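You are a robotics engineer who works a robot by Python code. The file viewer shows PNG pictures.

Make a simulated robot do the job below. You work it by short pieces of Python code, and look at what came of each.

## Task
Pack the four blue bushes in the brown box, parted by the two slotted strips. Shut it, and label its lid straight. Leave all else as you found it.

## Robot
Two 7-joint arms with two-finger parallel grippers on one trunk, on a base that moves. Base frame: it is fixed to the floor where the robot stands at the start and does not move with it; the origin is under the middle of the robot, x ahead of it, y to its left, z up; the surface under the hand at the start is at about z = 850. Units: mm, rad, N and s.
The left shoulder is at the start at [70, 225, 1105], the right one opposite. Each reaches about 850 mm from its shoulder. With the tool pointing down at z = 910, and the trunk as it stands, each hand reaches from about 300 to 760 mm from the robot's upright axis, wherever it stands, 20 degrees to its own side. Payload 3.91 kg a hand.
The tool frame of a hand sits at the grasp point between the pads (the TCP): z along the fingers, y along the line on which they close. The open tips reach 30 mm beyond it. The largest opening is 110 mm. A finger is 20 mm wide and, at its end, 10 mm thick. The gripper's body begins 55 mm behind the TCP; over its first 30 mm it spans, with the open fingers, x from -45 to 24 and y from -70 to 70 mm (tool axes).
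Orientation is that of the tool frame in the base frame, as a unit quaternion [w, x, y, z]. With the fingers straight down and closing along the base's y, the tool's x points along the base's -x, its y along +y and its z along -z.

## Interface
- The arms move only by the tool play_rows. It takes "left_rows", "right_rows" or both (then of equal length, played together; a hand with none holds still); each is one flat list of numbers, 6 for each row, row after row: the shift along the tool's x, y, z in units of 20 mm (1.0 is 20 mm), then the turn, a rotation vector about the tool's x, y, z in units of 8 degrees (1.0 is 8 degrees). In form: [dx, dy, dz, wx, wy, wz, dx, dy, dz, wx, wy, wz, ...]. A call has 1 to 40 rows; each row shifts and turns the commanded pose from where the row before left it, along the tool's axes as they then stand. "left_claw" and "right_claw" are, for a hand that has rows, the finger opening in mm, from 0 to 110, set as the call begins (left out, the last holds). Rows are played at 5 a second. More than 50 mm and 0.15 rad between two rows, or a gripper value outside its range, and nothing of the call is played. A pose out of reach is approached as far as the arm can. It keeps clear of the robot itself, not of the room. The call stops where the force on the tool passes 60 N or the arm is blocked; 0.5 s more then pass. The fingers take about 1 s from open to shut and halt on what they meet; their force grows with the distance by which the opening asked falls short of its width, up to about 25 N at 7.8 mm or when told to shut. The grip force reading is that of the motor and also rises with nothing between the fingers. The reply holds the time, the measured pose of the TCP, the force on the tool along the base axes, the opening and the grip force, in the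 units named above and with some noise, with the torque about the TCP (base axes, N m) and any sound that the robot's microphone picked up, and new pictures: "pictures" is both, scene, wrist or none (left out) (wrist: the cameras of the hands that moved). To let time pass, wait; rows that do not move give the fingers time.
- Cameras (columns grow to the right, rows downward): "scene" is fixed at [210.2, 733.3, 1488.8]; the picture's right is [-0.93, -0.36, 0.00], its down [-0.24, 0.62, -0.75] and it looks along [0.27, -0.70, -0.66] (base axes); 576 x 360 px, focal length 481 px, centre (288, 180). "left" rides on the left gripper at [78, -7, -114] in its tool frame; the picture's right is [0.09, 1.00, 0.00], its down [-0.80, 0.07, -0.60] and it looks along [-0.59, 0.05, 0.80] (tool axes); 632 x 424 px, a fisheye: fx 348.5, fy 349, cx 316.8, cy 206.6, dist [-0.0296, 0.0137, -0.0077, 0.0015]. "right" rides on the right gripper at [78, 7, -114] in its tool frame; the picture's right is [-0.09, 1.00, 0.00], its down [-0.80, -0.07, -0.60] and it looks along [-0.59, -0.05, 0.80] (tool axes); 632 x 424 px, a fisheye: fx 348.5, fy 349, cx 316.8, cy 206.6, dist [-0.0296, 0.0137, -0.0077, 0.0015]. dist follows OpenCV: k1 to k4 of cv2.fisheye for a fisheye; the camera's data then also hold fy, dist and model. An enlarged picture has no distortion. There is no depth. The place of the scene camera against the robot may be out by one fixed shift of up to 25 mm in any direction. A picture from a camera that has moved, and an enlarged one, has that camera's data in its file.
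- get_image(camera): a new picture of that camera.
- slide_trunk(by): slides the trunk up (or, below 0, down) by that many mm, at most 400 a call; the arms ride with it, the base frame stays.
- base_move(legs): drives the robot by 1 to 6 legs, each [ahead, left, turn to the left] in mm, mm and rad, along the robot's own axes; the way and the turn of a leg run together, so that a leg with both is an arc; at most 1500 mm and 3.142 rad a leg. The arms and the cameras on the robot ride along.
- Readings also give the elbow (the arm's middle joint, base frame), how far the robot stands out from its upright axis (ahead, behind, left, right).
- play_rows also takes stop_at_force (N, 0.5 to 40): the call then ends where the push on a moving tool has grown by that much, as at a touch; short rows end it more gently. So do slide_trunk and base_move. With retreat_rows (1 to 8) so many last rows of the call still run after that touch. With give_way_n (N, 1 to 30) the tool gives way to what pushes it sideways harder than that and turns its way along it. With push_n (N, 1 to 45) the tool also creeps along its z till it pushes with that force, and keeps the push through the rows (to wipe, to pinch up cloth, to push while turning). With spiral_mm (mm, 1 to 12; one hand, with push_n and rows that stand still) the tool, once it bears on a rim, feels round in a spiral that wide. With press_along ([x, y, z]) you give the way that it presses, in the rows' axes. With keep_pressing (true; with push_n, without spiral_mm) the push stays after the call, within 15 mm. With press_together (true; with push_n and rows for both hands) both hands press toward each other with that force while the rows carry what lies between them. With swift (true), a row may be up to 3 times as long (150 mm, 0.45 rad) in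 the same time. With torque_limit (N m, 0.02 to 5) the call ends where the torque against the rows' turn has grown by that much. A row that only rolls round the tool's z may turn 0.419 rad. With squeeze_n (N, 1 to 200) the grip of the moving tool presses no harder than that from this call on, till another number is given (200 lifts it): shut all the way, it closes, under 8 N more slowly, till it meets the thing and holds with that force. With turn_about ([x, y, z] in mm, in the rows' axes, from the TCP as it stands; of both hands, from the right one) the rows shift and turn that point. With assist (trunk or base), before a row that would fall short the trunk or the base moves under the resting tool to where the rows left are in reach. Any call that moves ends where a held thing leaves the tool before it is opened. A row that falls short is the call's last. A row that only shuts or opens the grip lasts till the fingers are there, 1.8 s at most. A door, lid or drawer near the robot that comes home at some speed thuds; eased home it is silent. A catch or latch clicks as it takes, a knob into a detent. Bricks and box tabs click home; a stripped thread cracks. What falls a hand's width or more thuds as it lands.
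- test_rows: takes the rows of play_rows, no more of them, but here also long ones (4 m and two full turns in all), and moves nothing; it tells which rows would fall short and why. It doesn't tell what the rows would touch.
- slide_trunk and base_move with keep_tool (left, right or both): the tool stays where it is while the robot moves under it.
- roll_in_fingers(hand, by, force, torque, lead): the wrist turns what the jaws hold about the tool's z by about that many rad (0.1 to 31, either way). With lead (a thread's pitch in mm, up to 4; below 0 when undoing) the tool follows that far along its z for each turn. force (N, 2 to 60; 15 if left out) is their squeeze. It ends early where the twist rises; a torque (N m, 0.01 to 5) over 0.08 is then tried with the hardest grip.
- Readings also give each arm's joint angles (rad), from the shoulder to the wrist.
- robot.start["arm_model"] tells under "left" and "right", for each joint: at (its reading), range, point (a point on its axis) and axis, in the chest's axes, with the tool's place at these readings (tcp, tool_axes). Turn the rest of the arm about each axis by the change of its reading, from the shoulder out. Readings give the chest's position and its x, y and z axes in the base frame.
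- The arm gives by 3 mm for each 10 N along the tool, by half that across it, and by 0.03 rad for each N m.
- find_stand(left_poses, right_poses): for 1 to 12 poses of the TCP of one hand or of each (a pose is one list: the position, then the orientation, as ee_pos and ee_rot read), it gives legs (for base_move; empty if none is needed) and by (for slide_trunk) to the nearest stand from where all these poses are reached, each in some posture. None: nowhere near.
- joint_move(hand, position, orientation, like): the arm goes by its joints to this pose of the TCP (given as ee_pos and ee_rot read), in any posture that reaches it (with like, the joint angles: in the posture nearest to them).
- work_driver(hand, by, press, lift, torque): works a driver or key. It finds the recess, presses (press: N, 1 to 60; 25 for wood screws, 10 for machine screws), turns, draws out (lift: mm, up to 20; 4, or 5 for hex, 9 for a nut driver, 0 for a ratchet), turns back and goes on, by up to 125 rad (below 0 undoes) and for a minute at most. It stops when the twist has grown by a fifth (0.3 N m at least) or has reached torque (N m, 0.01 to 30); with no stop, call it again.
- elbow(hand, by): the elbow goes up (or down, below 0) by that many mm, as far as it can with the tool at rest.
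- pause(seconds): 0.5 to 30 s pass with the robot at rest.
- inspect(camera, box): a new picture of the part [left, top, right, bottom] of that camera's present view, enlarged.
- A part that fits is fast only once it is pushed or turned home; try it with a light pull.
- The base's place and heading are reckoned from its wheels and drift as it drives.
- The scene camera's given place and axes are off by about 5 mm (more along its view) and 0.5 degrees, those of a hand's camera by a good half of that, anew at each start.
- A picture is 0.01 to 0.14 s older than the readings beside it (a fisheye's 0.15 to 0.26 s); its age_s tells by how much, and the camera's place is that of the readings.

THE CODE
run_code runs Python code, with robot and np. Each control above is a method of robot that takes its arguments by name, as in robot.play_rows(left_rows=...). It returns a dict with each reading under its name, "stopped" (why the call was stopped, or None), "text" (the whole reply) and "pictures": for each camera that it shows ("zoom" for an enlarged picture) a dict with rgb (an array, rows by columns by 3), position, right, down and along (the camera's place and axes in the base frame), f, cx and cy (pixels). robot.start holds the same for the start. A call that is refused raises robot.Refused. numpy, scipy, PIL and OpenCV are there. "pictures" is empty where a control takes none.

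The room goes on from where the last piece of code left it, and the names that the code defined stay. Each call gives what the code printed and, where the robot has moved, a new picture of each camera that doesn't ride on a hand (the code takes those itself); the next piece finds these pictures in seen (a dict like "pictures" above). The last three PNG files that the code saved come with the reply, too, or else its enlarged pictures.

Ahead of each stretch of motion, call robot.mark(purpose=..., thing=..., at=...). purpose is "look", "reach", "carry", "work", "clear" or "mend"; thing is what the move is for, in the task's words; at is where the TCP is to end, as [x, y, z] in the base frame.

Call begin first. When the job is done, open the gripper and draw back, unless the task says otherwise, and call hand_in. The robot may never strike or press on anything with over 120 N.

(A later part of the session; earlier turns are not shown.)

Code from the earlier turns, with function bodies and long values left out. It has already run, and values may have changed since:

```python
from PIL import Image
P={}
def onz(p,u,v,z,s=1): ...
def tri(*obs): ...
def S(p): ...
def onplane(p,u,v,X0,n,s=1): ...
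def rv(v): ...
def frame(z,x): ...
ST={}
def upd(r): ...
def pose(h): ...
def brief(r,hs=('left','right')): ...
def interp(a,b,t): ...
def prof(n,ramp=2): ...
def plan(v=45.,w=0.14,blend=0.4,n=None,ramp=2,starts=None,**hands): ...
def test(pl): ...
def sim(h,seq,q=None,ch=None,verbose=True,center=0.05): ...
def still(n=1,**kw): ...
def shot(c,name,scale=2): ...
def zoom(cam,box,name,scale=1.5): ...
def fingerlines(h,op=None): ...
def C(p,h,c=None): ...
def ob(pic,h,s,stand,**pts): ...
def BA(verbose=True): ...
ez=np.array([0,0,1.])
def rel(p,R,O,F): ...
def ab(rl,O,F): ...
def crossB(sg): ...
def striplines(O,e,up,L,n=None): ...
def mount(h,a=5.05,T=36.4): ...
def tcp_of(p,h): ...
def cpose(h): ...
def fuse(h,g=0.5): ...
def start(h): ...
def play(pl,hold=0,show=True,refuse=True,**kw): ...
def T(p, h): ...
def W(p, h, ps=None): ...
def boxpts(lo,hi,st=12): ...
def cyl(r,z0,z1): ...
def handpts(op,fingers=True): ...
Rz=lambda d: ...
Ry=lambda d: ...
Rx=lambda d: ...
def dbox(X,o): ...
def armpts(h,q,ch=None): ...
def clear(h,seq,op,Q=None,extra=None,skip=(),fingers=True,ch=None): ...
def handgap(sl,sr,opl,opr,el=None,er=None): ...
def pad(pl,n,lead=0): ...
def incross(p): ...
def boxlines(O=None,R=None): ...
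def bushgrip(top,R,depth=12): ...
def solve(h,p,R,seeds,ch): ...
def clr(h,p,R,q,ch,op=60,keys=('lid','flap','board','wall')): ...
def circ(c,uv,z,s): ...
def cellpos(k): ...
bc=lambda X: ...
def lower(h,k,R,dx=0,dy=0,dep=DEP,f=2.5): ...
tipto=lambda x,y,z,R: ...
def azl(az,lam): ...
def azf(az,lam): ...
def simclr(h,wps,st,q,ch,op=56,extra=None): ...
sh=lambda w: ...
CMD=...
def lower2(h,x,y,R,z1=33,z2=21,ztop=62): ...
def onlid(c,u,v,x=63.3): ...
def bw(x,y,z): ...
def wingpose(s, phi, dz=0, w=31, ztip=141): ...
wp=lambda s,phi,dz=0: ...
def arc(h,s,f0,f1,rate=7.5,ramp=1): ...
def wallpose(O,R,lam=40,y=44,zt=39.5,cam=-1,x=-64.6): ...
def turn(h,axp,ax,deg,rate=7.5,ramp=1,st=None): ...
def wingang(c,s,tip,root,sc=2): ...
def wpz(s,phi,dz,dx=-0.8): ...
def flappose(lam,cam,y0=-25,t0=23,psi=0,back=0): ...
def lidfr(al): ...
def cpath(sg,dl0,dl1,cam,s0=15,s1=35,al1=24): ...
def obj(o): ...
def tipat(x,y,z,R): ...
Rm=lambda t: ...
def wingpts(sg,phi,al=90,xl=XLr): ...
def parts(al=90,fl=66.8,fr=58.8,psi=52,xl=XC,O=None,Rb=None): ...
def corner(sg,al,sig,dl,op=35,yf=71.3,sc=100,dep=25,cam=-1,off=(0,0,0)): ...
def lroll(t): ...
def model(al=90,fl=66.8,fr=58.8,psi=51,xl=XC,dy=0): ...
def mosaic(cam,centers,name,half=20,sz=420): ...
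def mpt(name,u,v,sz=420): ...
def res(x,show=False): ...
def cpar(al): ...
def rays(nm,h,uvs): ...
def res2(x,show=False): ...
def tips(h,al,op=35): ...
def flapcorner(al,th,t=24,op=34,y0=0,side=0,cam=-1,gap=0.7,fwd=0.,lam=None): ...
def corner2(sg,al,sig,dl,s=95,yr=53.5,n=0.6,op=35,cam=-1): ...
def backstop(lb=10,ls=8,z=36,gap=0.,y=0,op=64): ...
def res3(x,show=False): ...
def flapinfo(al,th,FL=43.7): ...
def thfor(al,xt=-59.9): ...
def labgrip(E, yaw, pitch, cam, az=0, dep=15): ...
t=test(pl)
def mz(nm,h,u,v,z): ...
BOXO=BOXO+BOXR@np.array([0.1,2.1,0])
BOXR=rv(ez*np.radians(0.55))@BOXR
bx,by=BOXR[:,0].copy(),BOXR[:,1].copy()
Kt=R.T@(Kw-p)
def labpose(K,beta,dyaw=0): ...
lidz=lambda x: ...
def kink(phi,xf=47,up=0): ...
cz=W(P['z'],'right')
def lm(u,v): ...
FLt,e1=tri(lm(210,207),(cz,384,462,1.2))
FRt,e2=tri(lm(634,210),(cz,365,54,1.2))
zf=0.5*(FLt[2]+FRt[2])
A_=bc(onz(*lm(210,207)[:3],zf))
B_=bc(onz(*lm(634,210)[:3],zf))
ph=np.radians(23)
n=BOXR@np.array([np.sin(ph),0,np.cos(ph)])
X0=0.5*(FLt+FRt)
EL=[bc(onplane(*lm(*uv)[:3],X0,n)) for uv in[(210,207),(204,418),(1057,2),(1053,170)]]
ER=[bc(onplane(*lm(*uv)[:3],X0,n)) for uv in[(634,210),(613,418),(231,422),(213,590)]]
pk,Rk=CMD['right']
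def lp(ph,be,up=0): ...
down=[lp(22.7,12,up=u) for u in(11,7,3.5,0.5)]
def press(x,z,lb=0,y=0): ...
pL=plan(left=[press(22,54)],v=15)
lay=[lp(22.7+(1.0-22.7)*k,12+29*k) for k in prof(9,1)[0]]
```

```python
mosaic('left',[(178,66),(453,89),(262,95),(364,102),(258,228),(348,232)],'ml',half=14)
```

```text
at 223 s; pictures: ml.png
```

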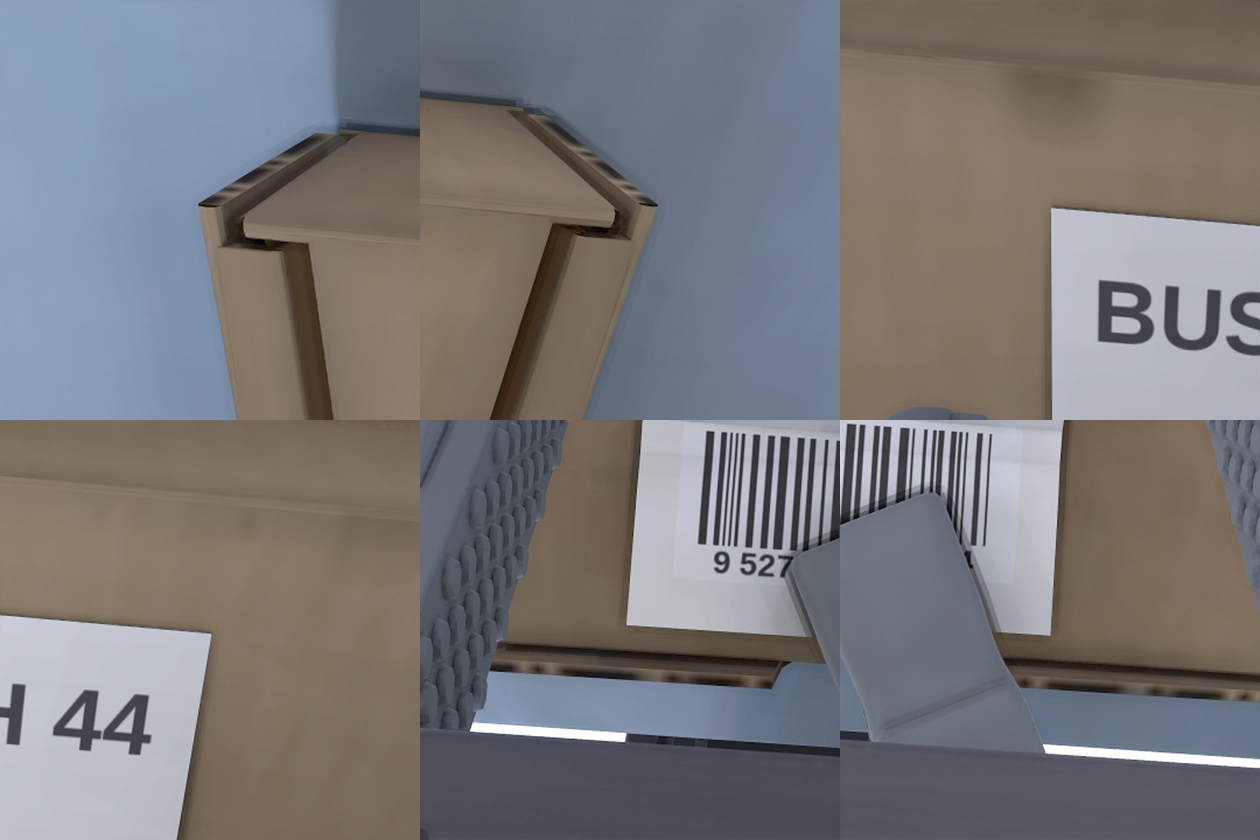

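```python
Z=BOXO[2]
bL_,bR_=bc(mz('ml','left',199,205,Z+50.3)),bc(mz('ml','left',658,205,Z+50.3)); lL,lR=bc(mz('ml','left',1051,208,Z+51.3)),bc(mz('ml','left',211,633,Z+51.3))
yaw=lambda A,B: np.degrees(np.arctan2(B[0]-A[0],A[1]-B[1]))
print(bL_,bR_,yaw(bL_,bR_)); print(lL,lR,yaw(lL,lR))
print('left edge',bc(mz('ml','left',1052,418,Z+52)),'right edge',bc(mz('ml','left',177,838,Z+52)))
print('near corners',bc(mz('ml','left',627,625,Z+72)),bc(mz('ml','left',1050,635,Z+72)))
```

```text
[66.79 84.02 50.3 ] [ 65.91 -86.01  50.3 ] -0.29880920104855885
[48.87 30.8  51.3 ] [ 48.62 -29.28  51.3 ] -0.23809430555467306
left edge [21.04 31.05 52.  ] right edge [ 20.66 -29.22  52.  ]
near corners [-34.12  31.21  72.  ] [-34.23 -28.77  72.  ]
at 223 s; pictures: none, as the robot has not moved
```

```python
pp=press(21,54,0,y=0.8)
pL=plan(left=[press(24,72,0,y=0.8),pp],v=13,ramp=2)
robot.mark(purpose='work',thing='label',at=[float(v) for v in press(21,51,0,y=0.8)[0]])
r=play(pL,left_claw=28,refuse=False)
r=upd(robot.play_rows(left_rows=[0.]*6*5,push_n=5,keep_pressing=True)); brief(r)
CMD.pop('left',None); p,R=fuse('left'); print('tip',bc(p+30*R[:,2]))
z=zoom('right',[200,0,420,200],'z',1.2); z2=zoom('scene',[280,90,350,150],'z2',1.5)
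```

```text
t 224.4 stopped None
  left [463.5 -77.7 934.9] z [ 0. -0. -1.] x [ 1.    0.06 -0.  ] F [-0.6, 0.1, 0.5] T [-0.02, 0.02, -0.05] open 28.4 0.2 
     q [ 1.72  0.23 -2.    1.75 -1.16  0.07  0.  ] elb [406.1, 180.2, 1313.6]
  >> left joints allow a turn about the tool's z of: [3.316, -3.142]
  err left [ 0.21  0.14 -0.24] [-0.44 -0.69  0.12] [-0.11 -0.    0.01]
t 225.5 stopped None
  left [464.  -78.9 931.3] z [ 0.  0. -1.] x [1.   0.06 0.  ] F [-1.1, 1.0, 8.3] T [0.05, 0.01, 0.01] open 28.9 0.5 
     q [ 1.71  0.22 -2.    1.74 -1.16  0.07 -0.01] elb [407.3, 181.0, 1310.4]
  right [399.  -95.2 929.6] z [ 0.66  0.46 -0.59] x [ 0.36 -0.89 -0.28] F [1.4, -0.1, -2.3] T [-0.09, 0.11, -0.1] open 0.4 25.2 
     q [ 0.61  0.84 -1.72  2.29  0.58 -0.88 -0.58] elb [230.8, -527.0, 1099.8]
  >> left joints allow a turn about the tool's z of: [3.316, -3.142]
tip [21.46 -0.02 50.22]
at 226 s; pictures: scene, z.png, z2.png
```

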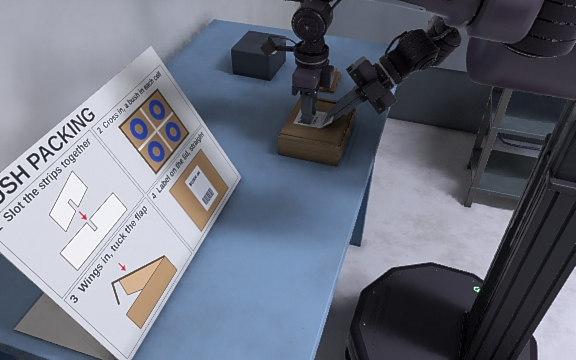

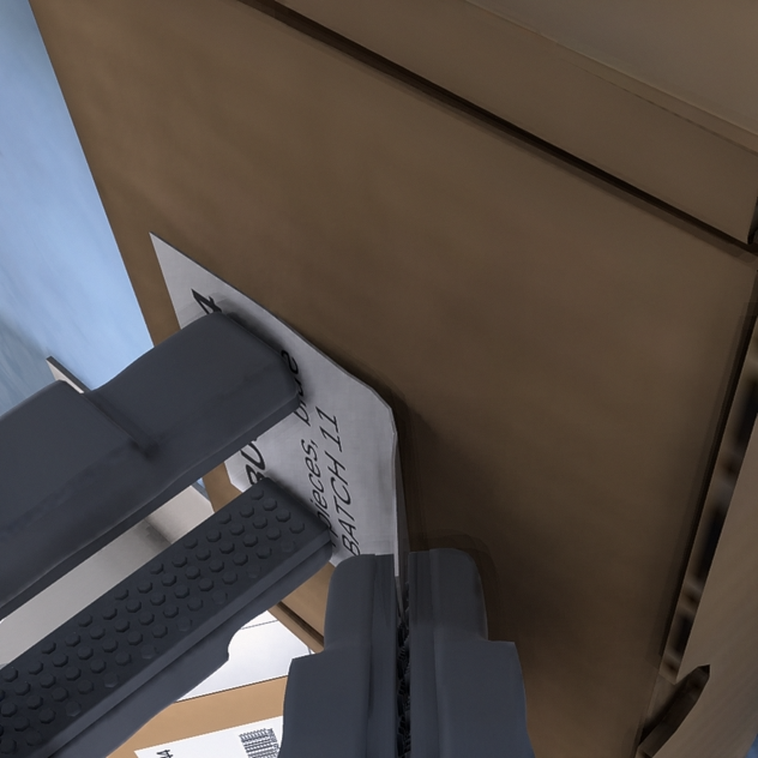

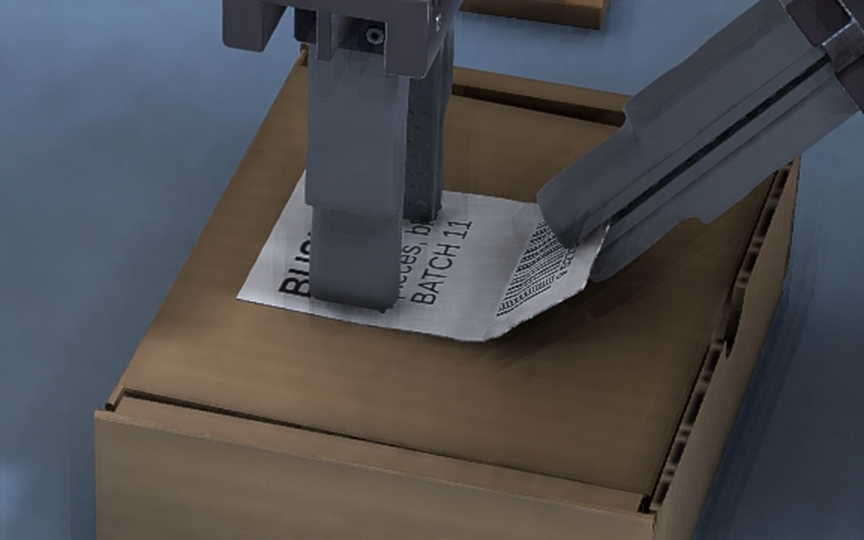

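```python
a=CMD['right']; zt=a[1][:,2]
e=(a[0]-zt*62+np.array([15,-25,28.]),a[1])
pR=plan(right=[(a[0]-zt*30+ez*1,a[1]),e],v=16,ramp=2)
t=test(pR); assert 'every row' in t['text']
robot.mark(purpose='clear',thing='label',at=[float(v) for v in e[0]])
r=still(1,right_claw=5)
print(ST['left_ft_force'])
r=play(pR,hold=1)
print(ST['left_ft_force']); p,R=pose('left'); print('left tip',bc(p+30*R[:,2]))
shot('right','r',1.5); z2=zoom('scene',[280,90,350,150],'z2',1.5)
```

```text
TEST n= 8 right hand would fall short: row 6, 7, 8 (row 6: joint 4 at its end (1 is at the shoulder); short by 5.0 mm and 0.0 rad; the last pose is in reach with the trunk moved by 50.0 mm; with assist the robot looks for a place from which the rows are in reach)
Traceback (most recent call last):
  File "code153", line 4, in <module>
    t=test(pR); assert 'every row' in t['text']
                       ^^^^^^^^^^^^^^^^^^^^^^^^
AssertionError
at 226 s; pictures: scene
```

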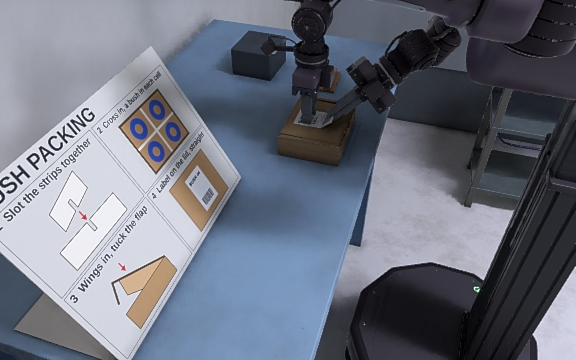

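```python
Re=frame([0.33,0.62,-0.71],a[1][:,0]); e=(np.array([405.,-235,975]),Re)
pR=plan(right=[(a[0]-zt*24+ez*1,a[1]),(a[0]-zt*34+np.array([4,-25,4.]),interp(a,e,0.12)[1]),e],v=22,w=0.1,ramp=2,blend=0.3)
t=test(pR); sim('right',pR['right'][1],center=0.1); clear('right',pR['right'][1],5,skip=('label',)); handgap([CMD['left']]*len(pR['right'][1]),pR['right'][1],28,5)
for p,R in pR['right'][1][:5]: print(np.round(bc(p+30*R[:,2]),1))
```

```text
TEST n= 10 every row is in reach
sim right maxerr 0.0 min margin 0.04 [ 0.59  1.23 -1.46  2.47 -0.   -0.69 -0.13] end [ 0.74  1.49 -1.23  2.38 -0.51 -0.11  0.24]
clear right {'lid': (6.0, 0), 'flap': (20.0, 0), 'box': (3.0, 0), 'table': (53.0, 0), 'wl': (67.0, 0), 'wr': (32.0, 4)}
hand gap [30 38 44 47 49 48 53 64 72 77]
[-29.3  -4.2  66.2]
[-38.1  -9.7  74.3]
[-44.2 -26.   81.6]
[-46.2 -44.2  86.4]
[-44.1 -62.2  89.5]
at 226 s; pictures: scene
```

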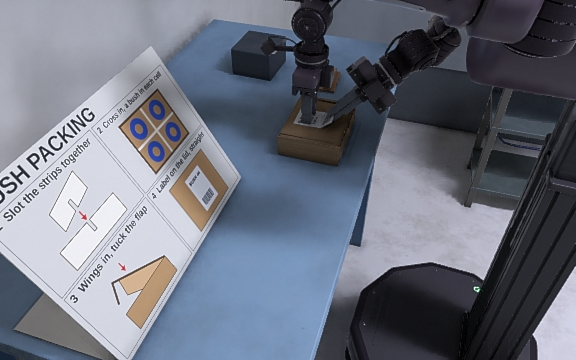

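```python
robot.mark(purpose='clear',thing='label',at=[float(v) for v in e[0]])
r=still(1,right_claw=5)
print(ST['left_ft_force'])
r=play(pR,hold=1)
print(ST['left_ft_force']); p,R=pose('left'); print('left tip',bc(p+30*R[:,2]))
shot('right','r',1.5); z2=zoom('scene',[280,90,350,150],'z2',1.5)
```

```text
t 227.2 stopped None
  right [398.9 -95.5 929.6] z [ 0.66  0.46 -0.6 ] x [ 0.36 -0.89 -0.28] F [-0.7, -0.9, 0.1] T [0.01, 0.01, 0.01] open 4.5 0.2 
     q [ 0.61  0.84 -1.72  2.29  0.58 -0.88 -0.57] elb [230.8, -527.0, 1099.8]
  >> right joints allow a turn about the tool's z of: [4.538, -3.142]
[-0.4, 0.5, 5.1]
t 229.6 stopped None
  right [ 404.5 -234.7  974.6] z [ 0.34  0.62 -0.71] x [ 0.46 -0.77 -0.45] F [0.2, 0.1, 0.0] T [-0.01, -0.01, 0.04] open 4.5 0.0 
     q [ 0.92  1.49 -1.42  2.4  -0.49 -0.12  0.25] elb [149.7, -615.6, 1250.7]
  >> right joints allow a turn about the tool's z of: [2.618, -3.142]
  err right [-0.5  0.3 -0.4] [-0.89 -0.48  2.78] [-0.05 -0.24 -0.22]
[-1.3, 0.6, 3.4]
left tip [21.69 -0.4  49.86]
at 230 s; pictures: scene, r.png, z2.png
```

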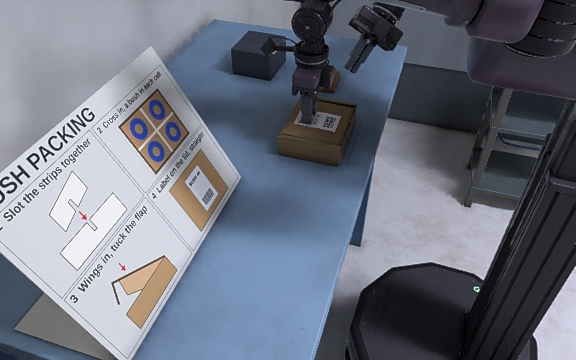

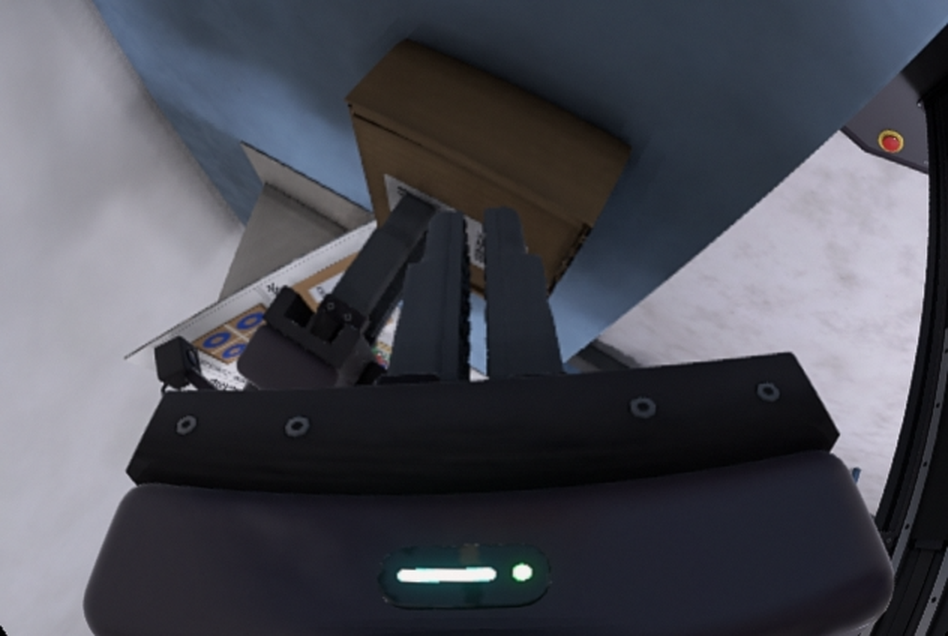

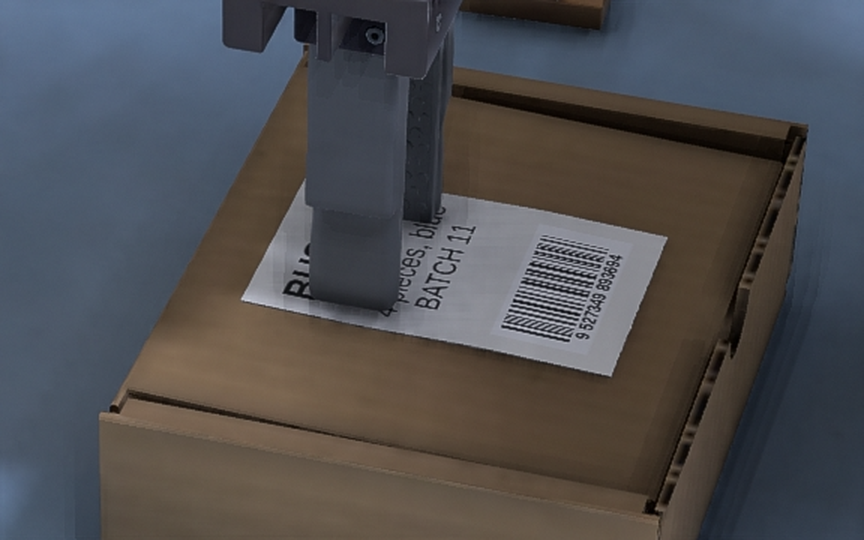

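```python
z2=zoom('scene',[322,100,362,150],'z2',1.5); z=zoom('right',[340,110,420,190],'z',1.3); shot('left','l',2)
```

```text
at 230 s; pictures: z2.png, z.png, l.png
```

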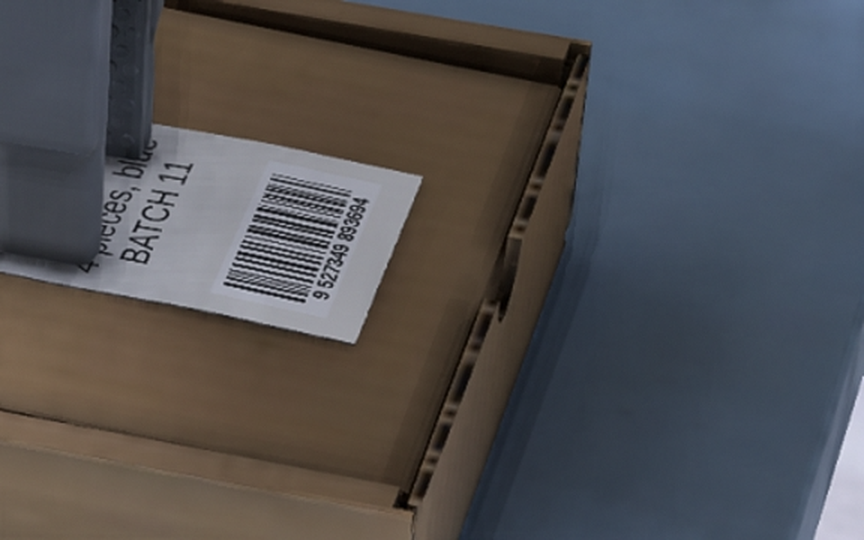

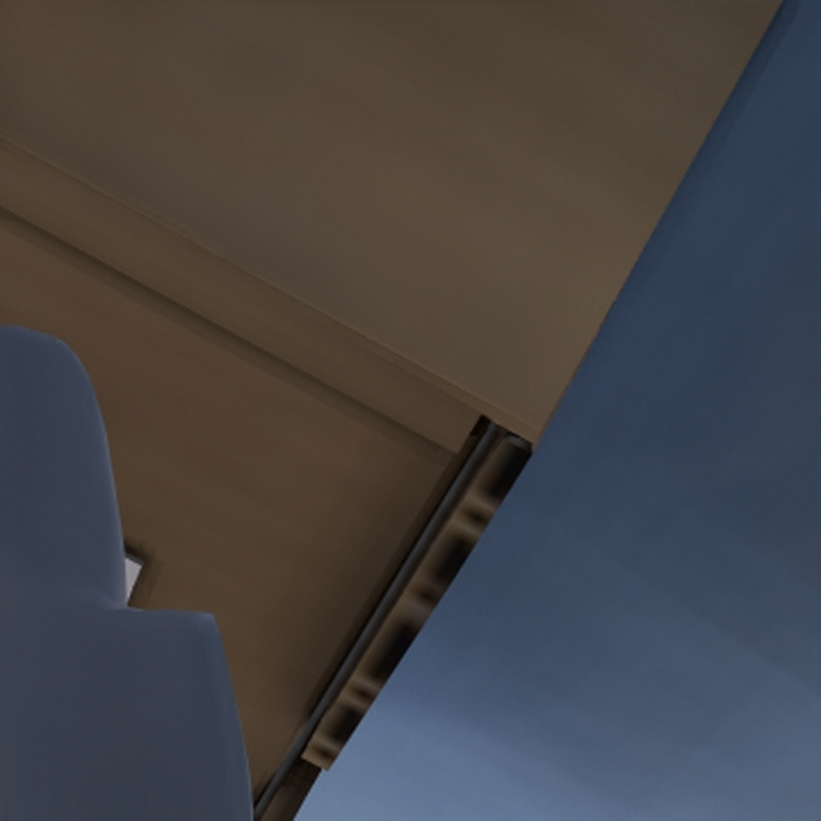

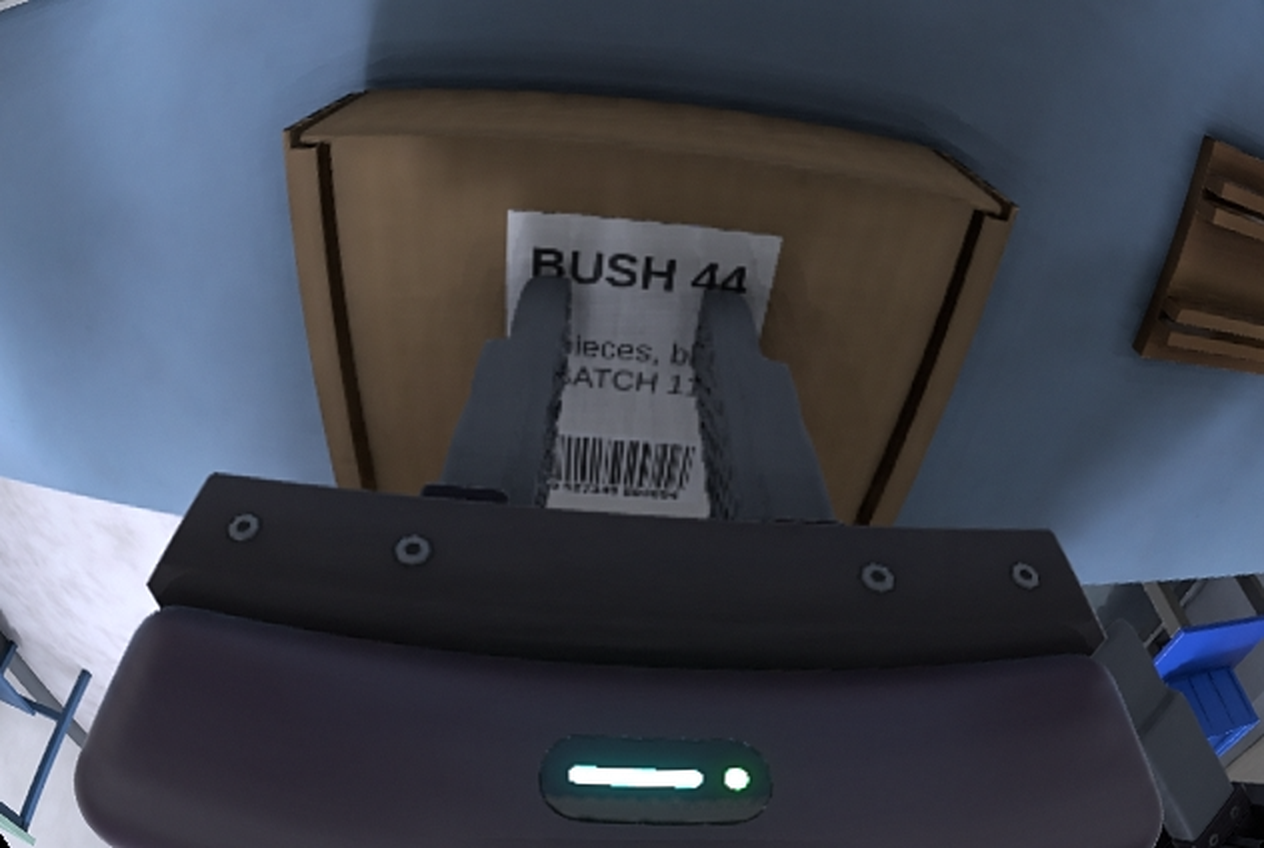

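```python
cs=S(P['z2']); Z=BOXO[2]
rim=bc(onz(cs,566,60,Z+50.3,1.5)); print('rim inner',rim)
lid=bc(onplane(cs,560,86,bw(0,rim[1]+3.3,0),by,1.5)); print('lid edge',lid)
cl=W(P['l'],'left')
A_,B_=bc(onz(cl,285,131,Z+50.3,2)),bc(onz(cl,1018,206,Z+50.3,2)); print(A_,B_,yaw(A_,B_))
A_,B_=bc(onz(cl,508,210,Z+51,2)),bc(onz(cl,783,237,Z+51,2)); print(A_,B_,yaw(A_,B_))
print('label near corners',bc(onplane(cs,422,177,bw(0,-29.3,0),by,1.5)),bc(onplane(cs,355,343,bw(0,30.8,0),by,1.5)))
```

```text
rim inner [-64.6  -78.98  50.3 ]
lid edge [-64.41 -75.68  45.85]
[65.39 82.56 50.3 ] [ 64.39 -87.43  50.3 ] -0.3387024032066567
[47.26 29.93 51.  ] [ 46.79 -30.71  51.  ] -0.44762777016002614
label near corners [-44.49 -29.3   49.15] [-44.04  30.8   49.27]
at 230 s; pictures: none, as the robot has not moved
```

```python
CMD.pop('left',None); p,R=fuse('left'); CMD['left']=(p-ez*1.2,R)
def dab(x0,x1):
    zt=51.9-(64.8-x1)*0.043
    e=press(x1,zt+2.2,-2.3,y=-0.3); m=press(0.5*(x0+x1),zt+10,-1.5,y=-0.3); s=(CMD['left'][0]+ez*6.5,CMD['left'][1])
    pl=plan(left=[s,m,(e[0]+ez*4,e[1]),e],v=9,ramp=1,blend=0.45)
    robot.mark(purpose='work',thing='label',at=[float(v) for v in e[0]-ez*2])
    play(pl,refuse=False,show=False)
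    r=upd(robot.play_rows(left_rows=[0.]*6*6,push_n=7)); brief(r,['left'])
    CMD.pop('left',None); p,R=fuse('left'); print('tip',bc(p+30*R[:,2])); CMD['left']=(p-ez*0.3*r['left_ft_force'][2],R)
dab(21,0)
z2=zoom('scene',[280,90,350,150],'z1',1.2)
dab(0,-32)
z2=zoom('scene',[280,90,350,150],'z2',1.5)
```

```text
t 232.4 stopped None
  left [440.  -80.  929.3] z [ 0.04  0.   -1.  ] x [1.   0.06 0.04] F [-2.3, 1.2, 6.5] T [0.0, 0.02, 0.02] open 28.5 0.1 
     q [ 1.71  0.23 -1.99  1.83 -1.16 -0.01  0.07] elb [407.4, 184.0, 1304.5]
  >> left joints allow a turn about the tool's z of: [3.316, -2.967]
tip [-0.74 -0.3  48.77]
t 235.9 stopped None
  left [410.6 -79.9 928.8] z [ 0.04  0.   -1.  ] x [1.   0.06 0.04] F [-2.3, 0.8, 6.8] T [-0.04, 0.08, -0.02] open 27.9 0.0 
     q [ 1.7   0.23 -1.98  1.93 -1.18 -0.06  0.16] elb [405.7, 182.8, 1304.3]
  >> left joints allow a turn about the tool's z of: [3.491, -2.793]
tip [-31.05   2.    47.4 ]
at 236 s; pictures: scene, z1.png, z2.png
```

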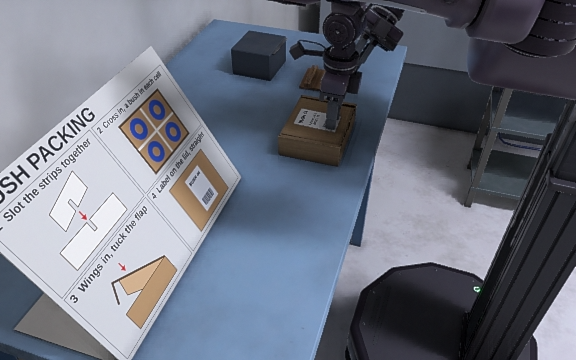

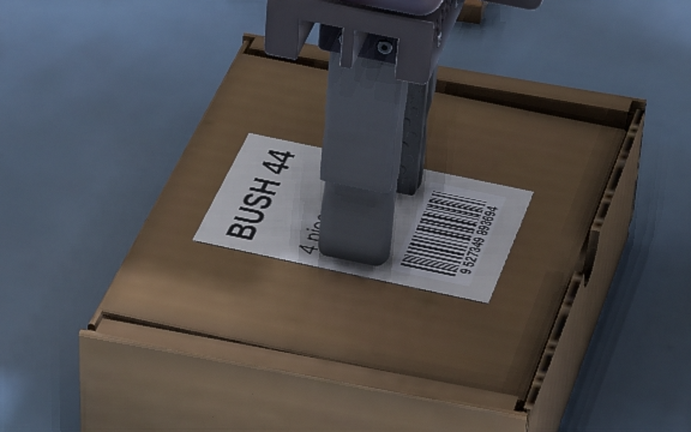

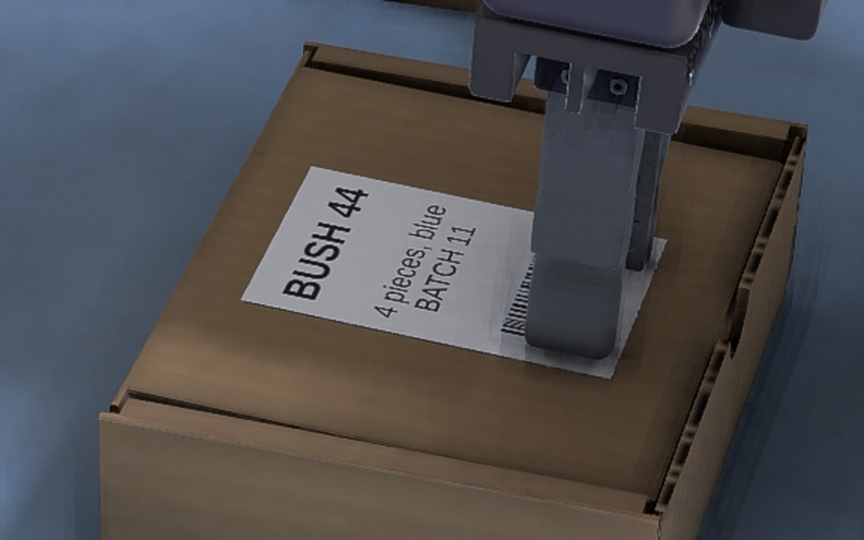

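```python
def dab2(x0,x1):
    zt=51.9-(64.8-x1)*0.043
    e=press(x1,zt+2.2,-2.3,y=-0.3); m=press(0.5*(x0+x1),zt+13,-2.3,y=-0.3); s=(CMD['left'][0]+ez*10,CMD['left'][1])
    pl=plan(left=[s,m,(e[0]+ez*5,e[1]),e],v=13,ramp=1,blend=0.45)
    print([np.round(bc(p+30*R[:,2]),1) for p,R in pl['left'][1]])
    robot.mark(purpose='work',thing='label',at=[float(v) for v in e[0]-ez*2])
    play(pl,refuse=False,show=False)
    r=upd(robot.play_rows(left_rows=[0.]*6*6,push_n=7)); brief(r,['left'])
    CMD.pop('left',None); p,R=fuse('left'); print('tip',bc(p+30*R[:,2])); CMD['left']=(p-ez*0.3*r['left_ft_force'][2],R)
dab2(-32,35)
e=press(32,135,0)
pl={'left':plan(left=[(CMD['left'][0]+ez*25,CMD['left'][1]),e],v=22,ramp=2)['left']}
robot.mark(purpose='clear',thing='label and box',at=[float(v) for v in e[0]])
n=len(pl['left'][1])
r=play({'left':(pl['left'][0],pl['left'][1][:2])},refuse=False,show=False) if False else None
pl['right']=(CMD['right'],[CMD['right']]*n)
r=play({'left':pl['left']},hold=0,refuse=False)
r=still(2,left_claw=80,right_claw=60); fuse('left',0.3)
shot('left','l',2); z2=zoom('scene',[270,85,360,170],'z2',1.5)
```

```text
[array([-31. ,   2. ,  51.1]), array([-22.9,   1.4,  57.4]), array([-11.8,   0.6,  60.2]), array([-0.5,  0. , 61.9]), array([11. , -0.3, 61.8]), array([22.3, -0.3, 60. ]), array([33.6, -0.3, 58. ]), array([35. , -0.3, 52.8])]
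t 239.3 stopped None
  left [475.6 -77.4 931.1] z [ 0.04  0.01 -1.  ] x [1.   0.06 0.04] F [-2.9, 1.1, 7.1] T [-0.04, 0.12, -0.01] open 28.3 0.1 
     q [ 1.7   0.22 -1.99  1.71 -1.17  0.03 -0.03] elb [410.2, 182.5, 1304.8]
  >> left joints allow a turn about the tool's z of: [3.316, -3.142]
tip [35.17 -0.29 50.06]
t 241.0 stopped None
  left [ 474.8  -77.1 1017. ] z [ 0.  0. -1.] x [1.   0.07 0.  ] F [-0.5, -0.9, 0.1] T [-0.01, 0.01, -0.03] open 28.5 0.1 
     q [ 1.88  0.26 -1.91  1.78 -1.25  0.24  0.01] elb [395.8, 189.1, 1363.3]
  >> left joints allow a turn about the tool's z of: [3.316, -2.967]
  err left [0.48 0.86 0.86] [-0.34 -0.34  0.82] [ 0.01 -0.23  0.35]
t 242.1 stopped None
  left [ 475.2  -77.4 1015.4] z [ 0.  0. -1.] x [1.   0.07 0.  ] F [-0.3, -0.6, -0.1] T [-0.01, 0.0, 0.03] open 80.1 0.0 
     q [ 1.88  0.26 -1.91  1.78 -1.25  0.24  0.01] elb [397.0, 191.3, 1361.3]
  right [ 404.1 -234.4  974.9] z [ 0.33  0.62 -0.71] x [ 0.46 -0.76 -0.46] F [1.0, -1.1, -0.3] T [0.0, -0.04, -0.02] open 59.6 0.1 
     q [ 0.91  1.49 -1.42  2.39 -0.49 -0.12  0.25] elb [149.2, -613.1, 1253.5]
  >> left joints allow a turn about the tool's z of: [3.316, -2.967] | right joints allow a turn about the tool's z of: [2.618, -3.142]
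at 242 s; pictures: scene, l.png, z2.png
```

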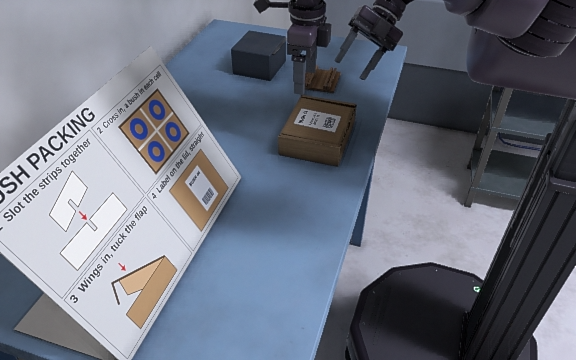

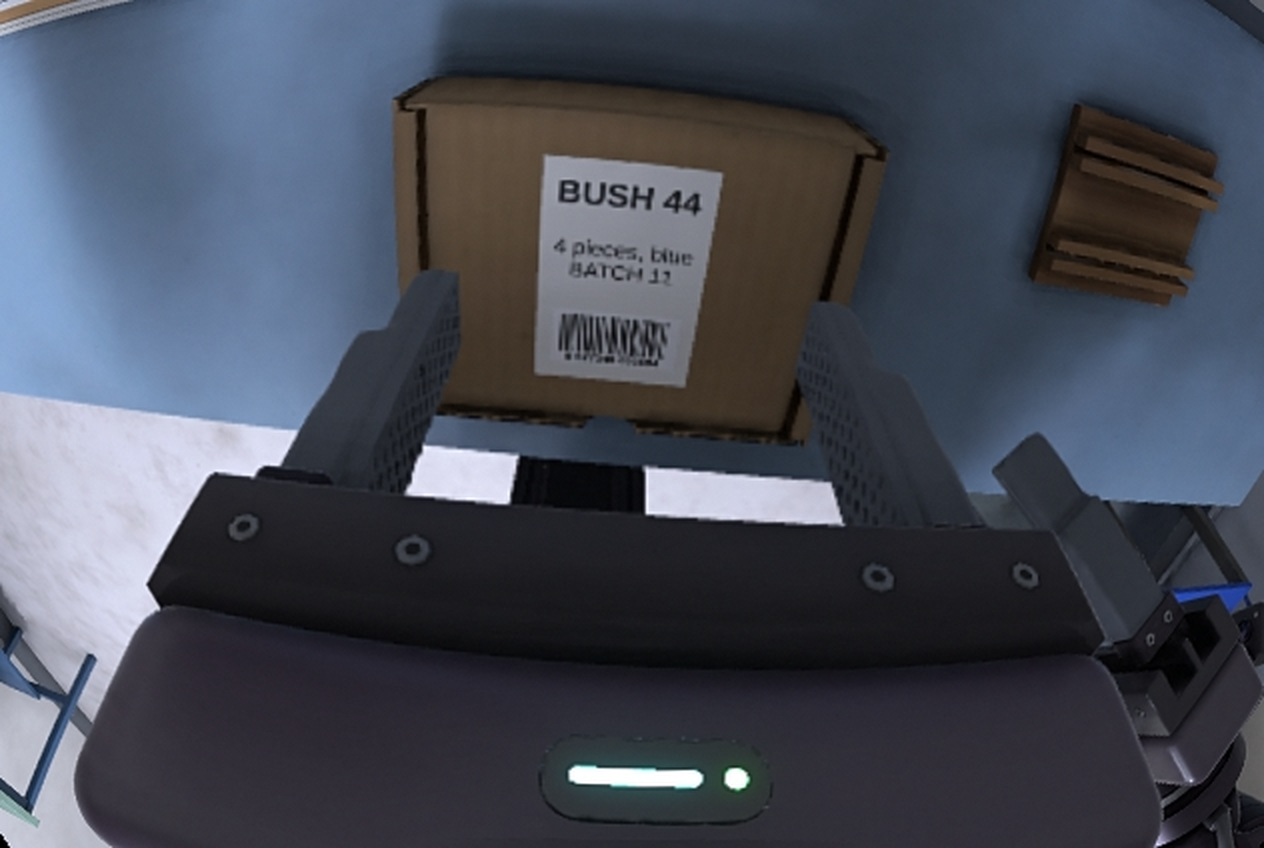

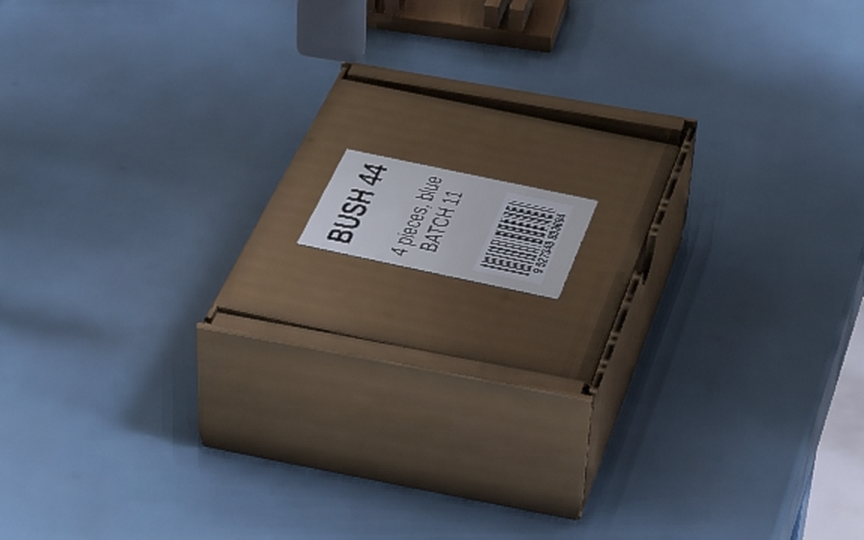

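```python
zA=zoom('scene',[300,105,360,160],'zA',1)
r=upd(robot.pause(seconds=5))
zB=zoom('scene',[300,105,360,160],'zB',1)
d=np.abs(np.asarray(zA['rgb']).astype(float)-np.asarray(zB['rgb']).astype(float)); print('change in 5 s: mean',d.mean().round(2),'99.9%',np.percentile(d,99.9))
shot('left','l',2); cl=W(P['l'],'left'); Z=BOXO[2]
A_,B_=bc(onz(cl,394,98,Z+50.3,2)),bc(onz(cl,889,152,Z+50.3,2)); print('box back',A_,B_,yaw(A_,B_))
c1,c2=bc(onz(cl,544,155,Z+51.1,2)),bc(onz(cl,722,172,Z+51.1,2)); c3,c4=bc(onz(cl,534,374,Z+47.3,2)),bc(onz(cl,685,387,Z+47.3,2))
print('label',c1,c2,c3,c4,yaw(c1,c2),yaw(c3,c4),np.degrees(np.arctan2((c1+c2-c3-c4)[1],(c1+c2-c3-c4)[0])))
s0=np.asarray(robot.start['pictures']['scene']['rgb']).astype(np.uint8); s1=np.asarray(robot.get_image(camera='scene')['pictures']['scene']['rgb']).astype(np.uint8)
im=Image.fromarray(np.vstack([s0[:260,100:480],s1[:260,100:480]])); im.resize((int(im.width*2.5),int(im.height*2.5)),Image.LANCZOS).save('cmp.png')
```

```text
change in 5 s: mean 0.83 99.9% 4.0
box back [66.1  84.28 50.3 ] [ 63.31 -85.21  50.3 ] -0.9446713902270293
label [47.25 31.81 51.1 ] [ 46.85 -28.    51.1 ] [-43.44  33.23  47.3 ] [-43.92 -27.46  47.3 ] -0.387227127167201 -0.4538911005920201 -0.6226076186782038
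at 247 s; pictures: scene, zB.png, l.png, cmp.png
```

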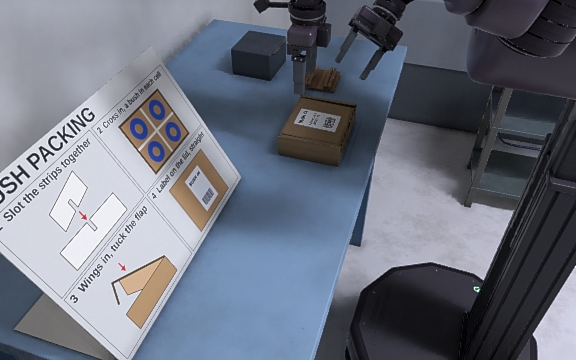

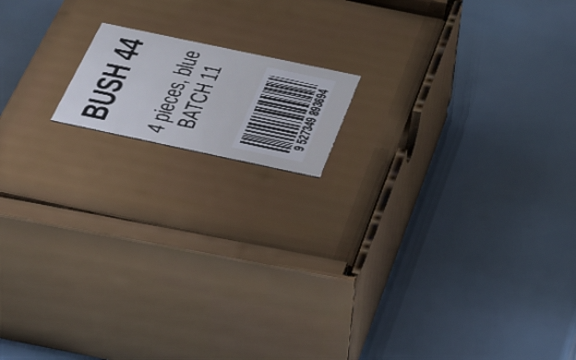

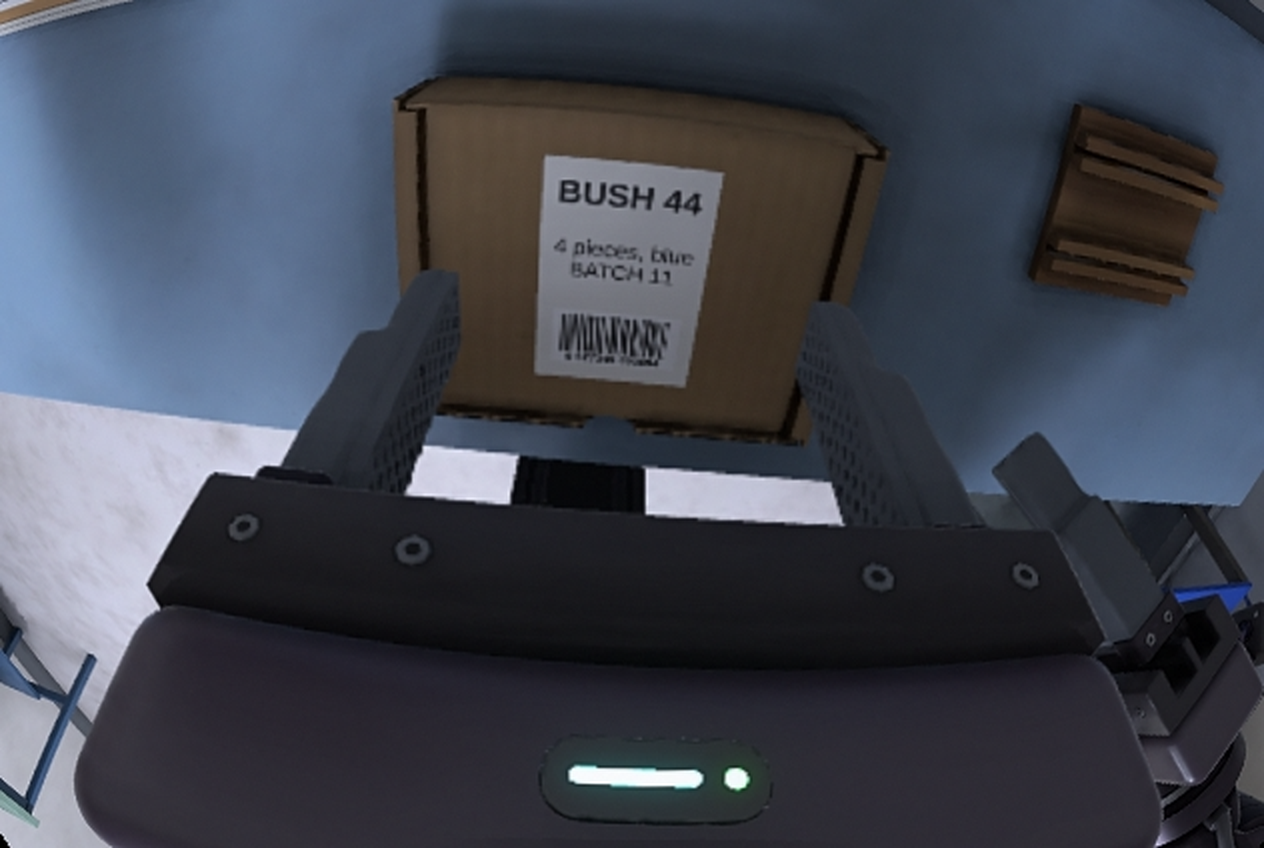

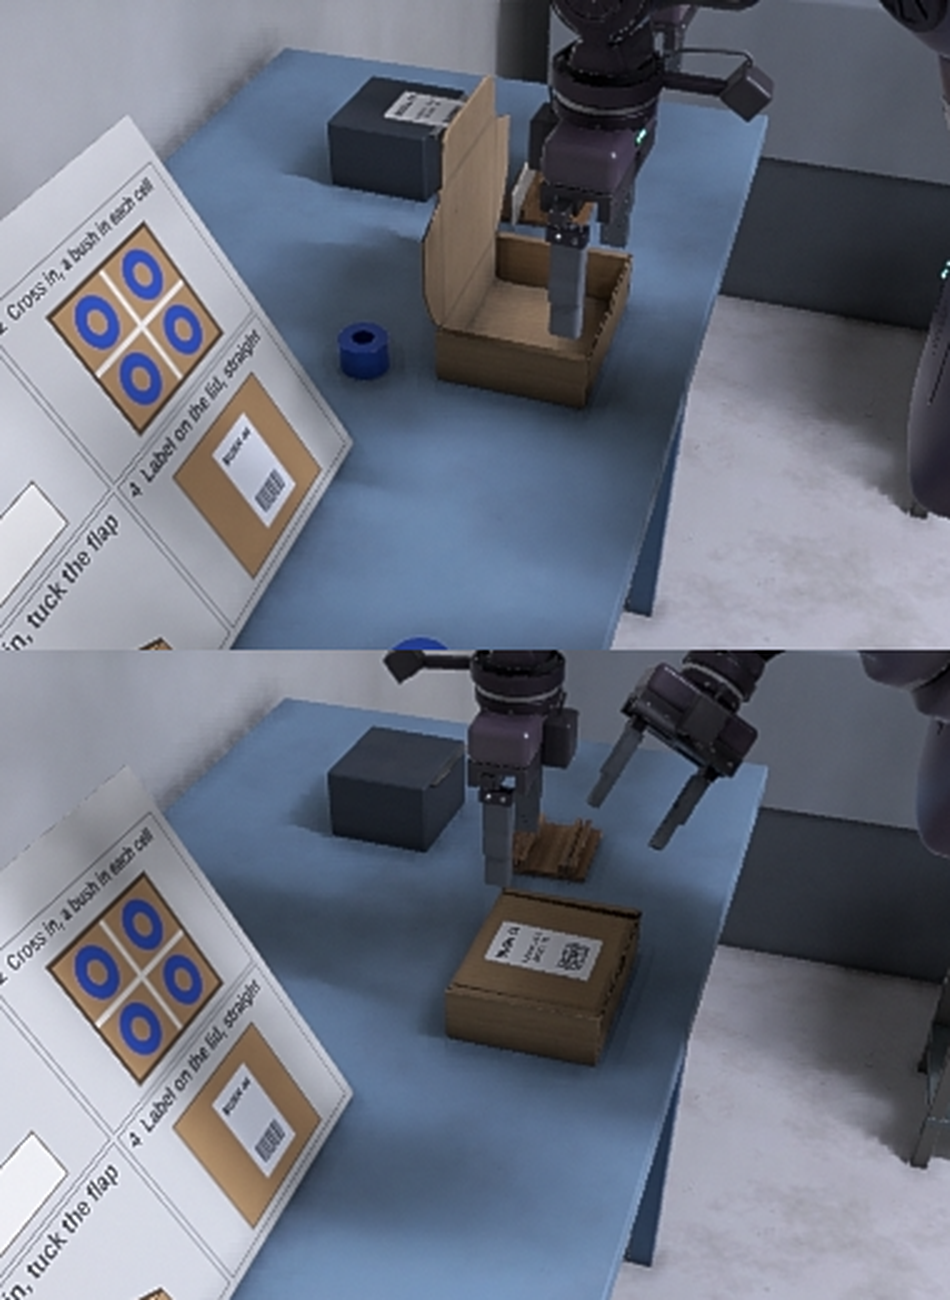

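Request:
hand_in()

```text
Handed in.
```

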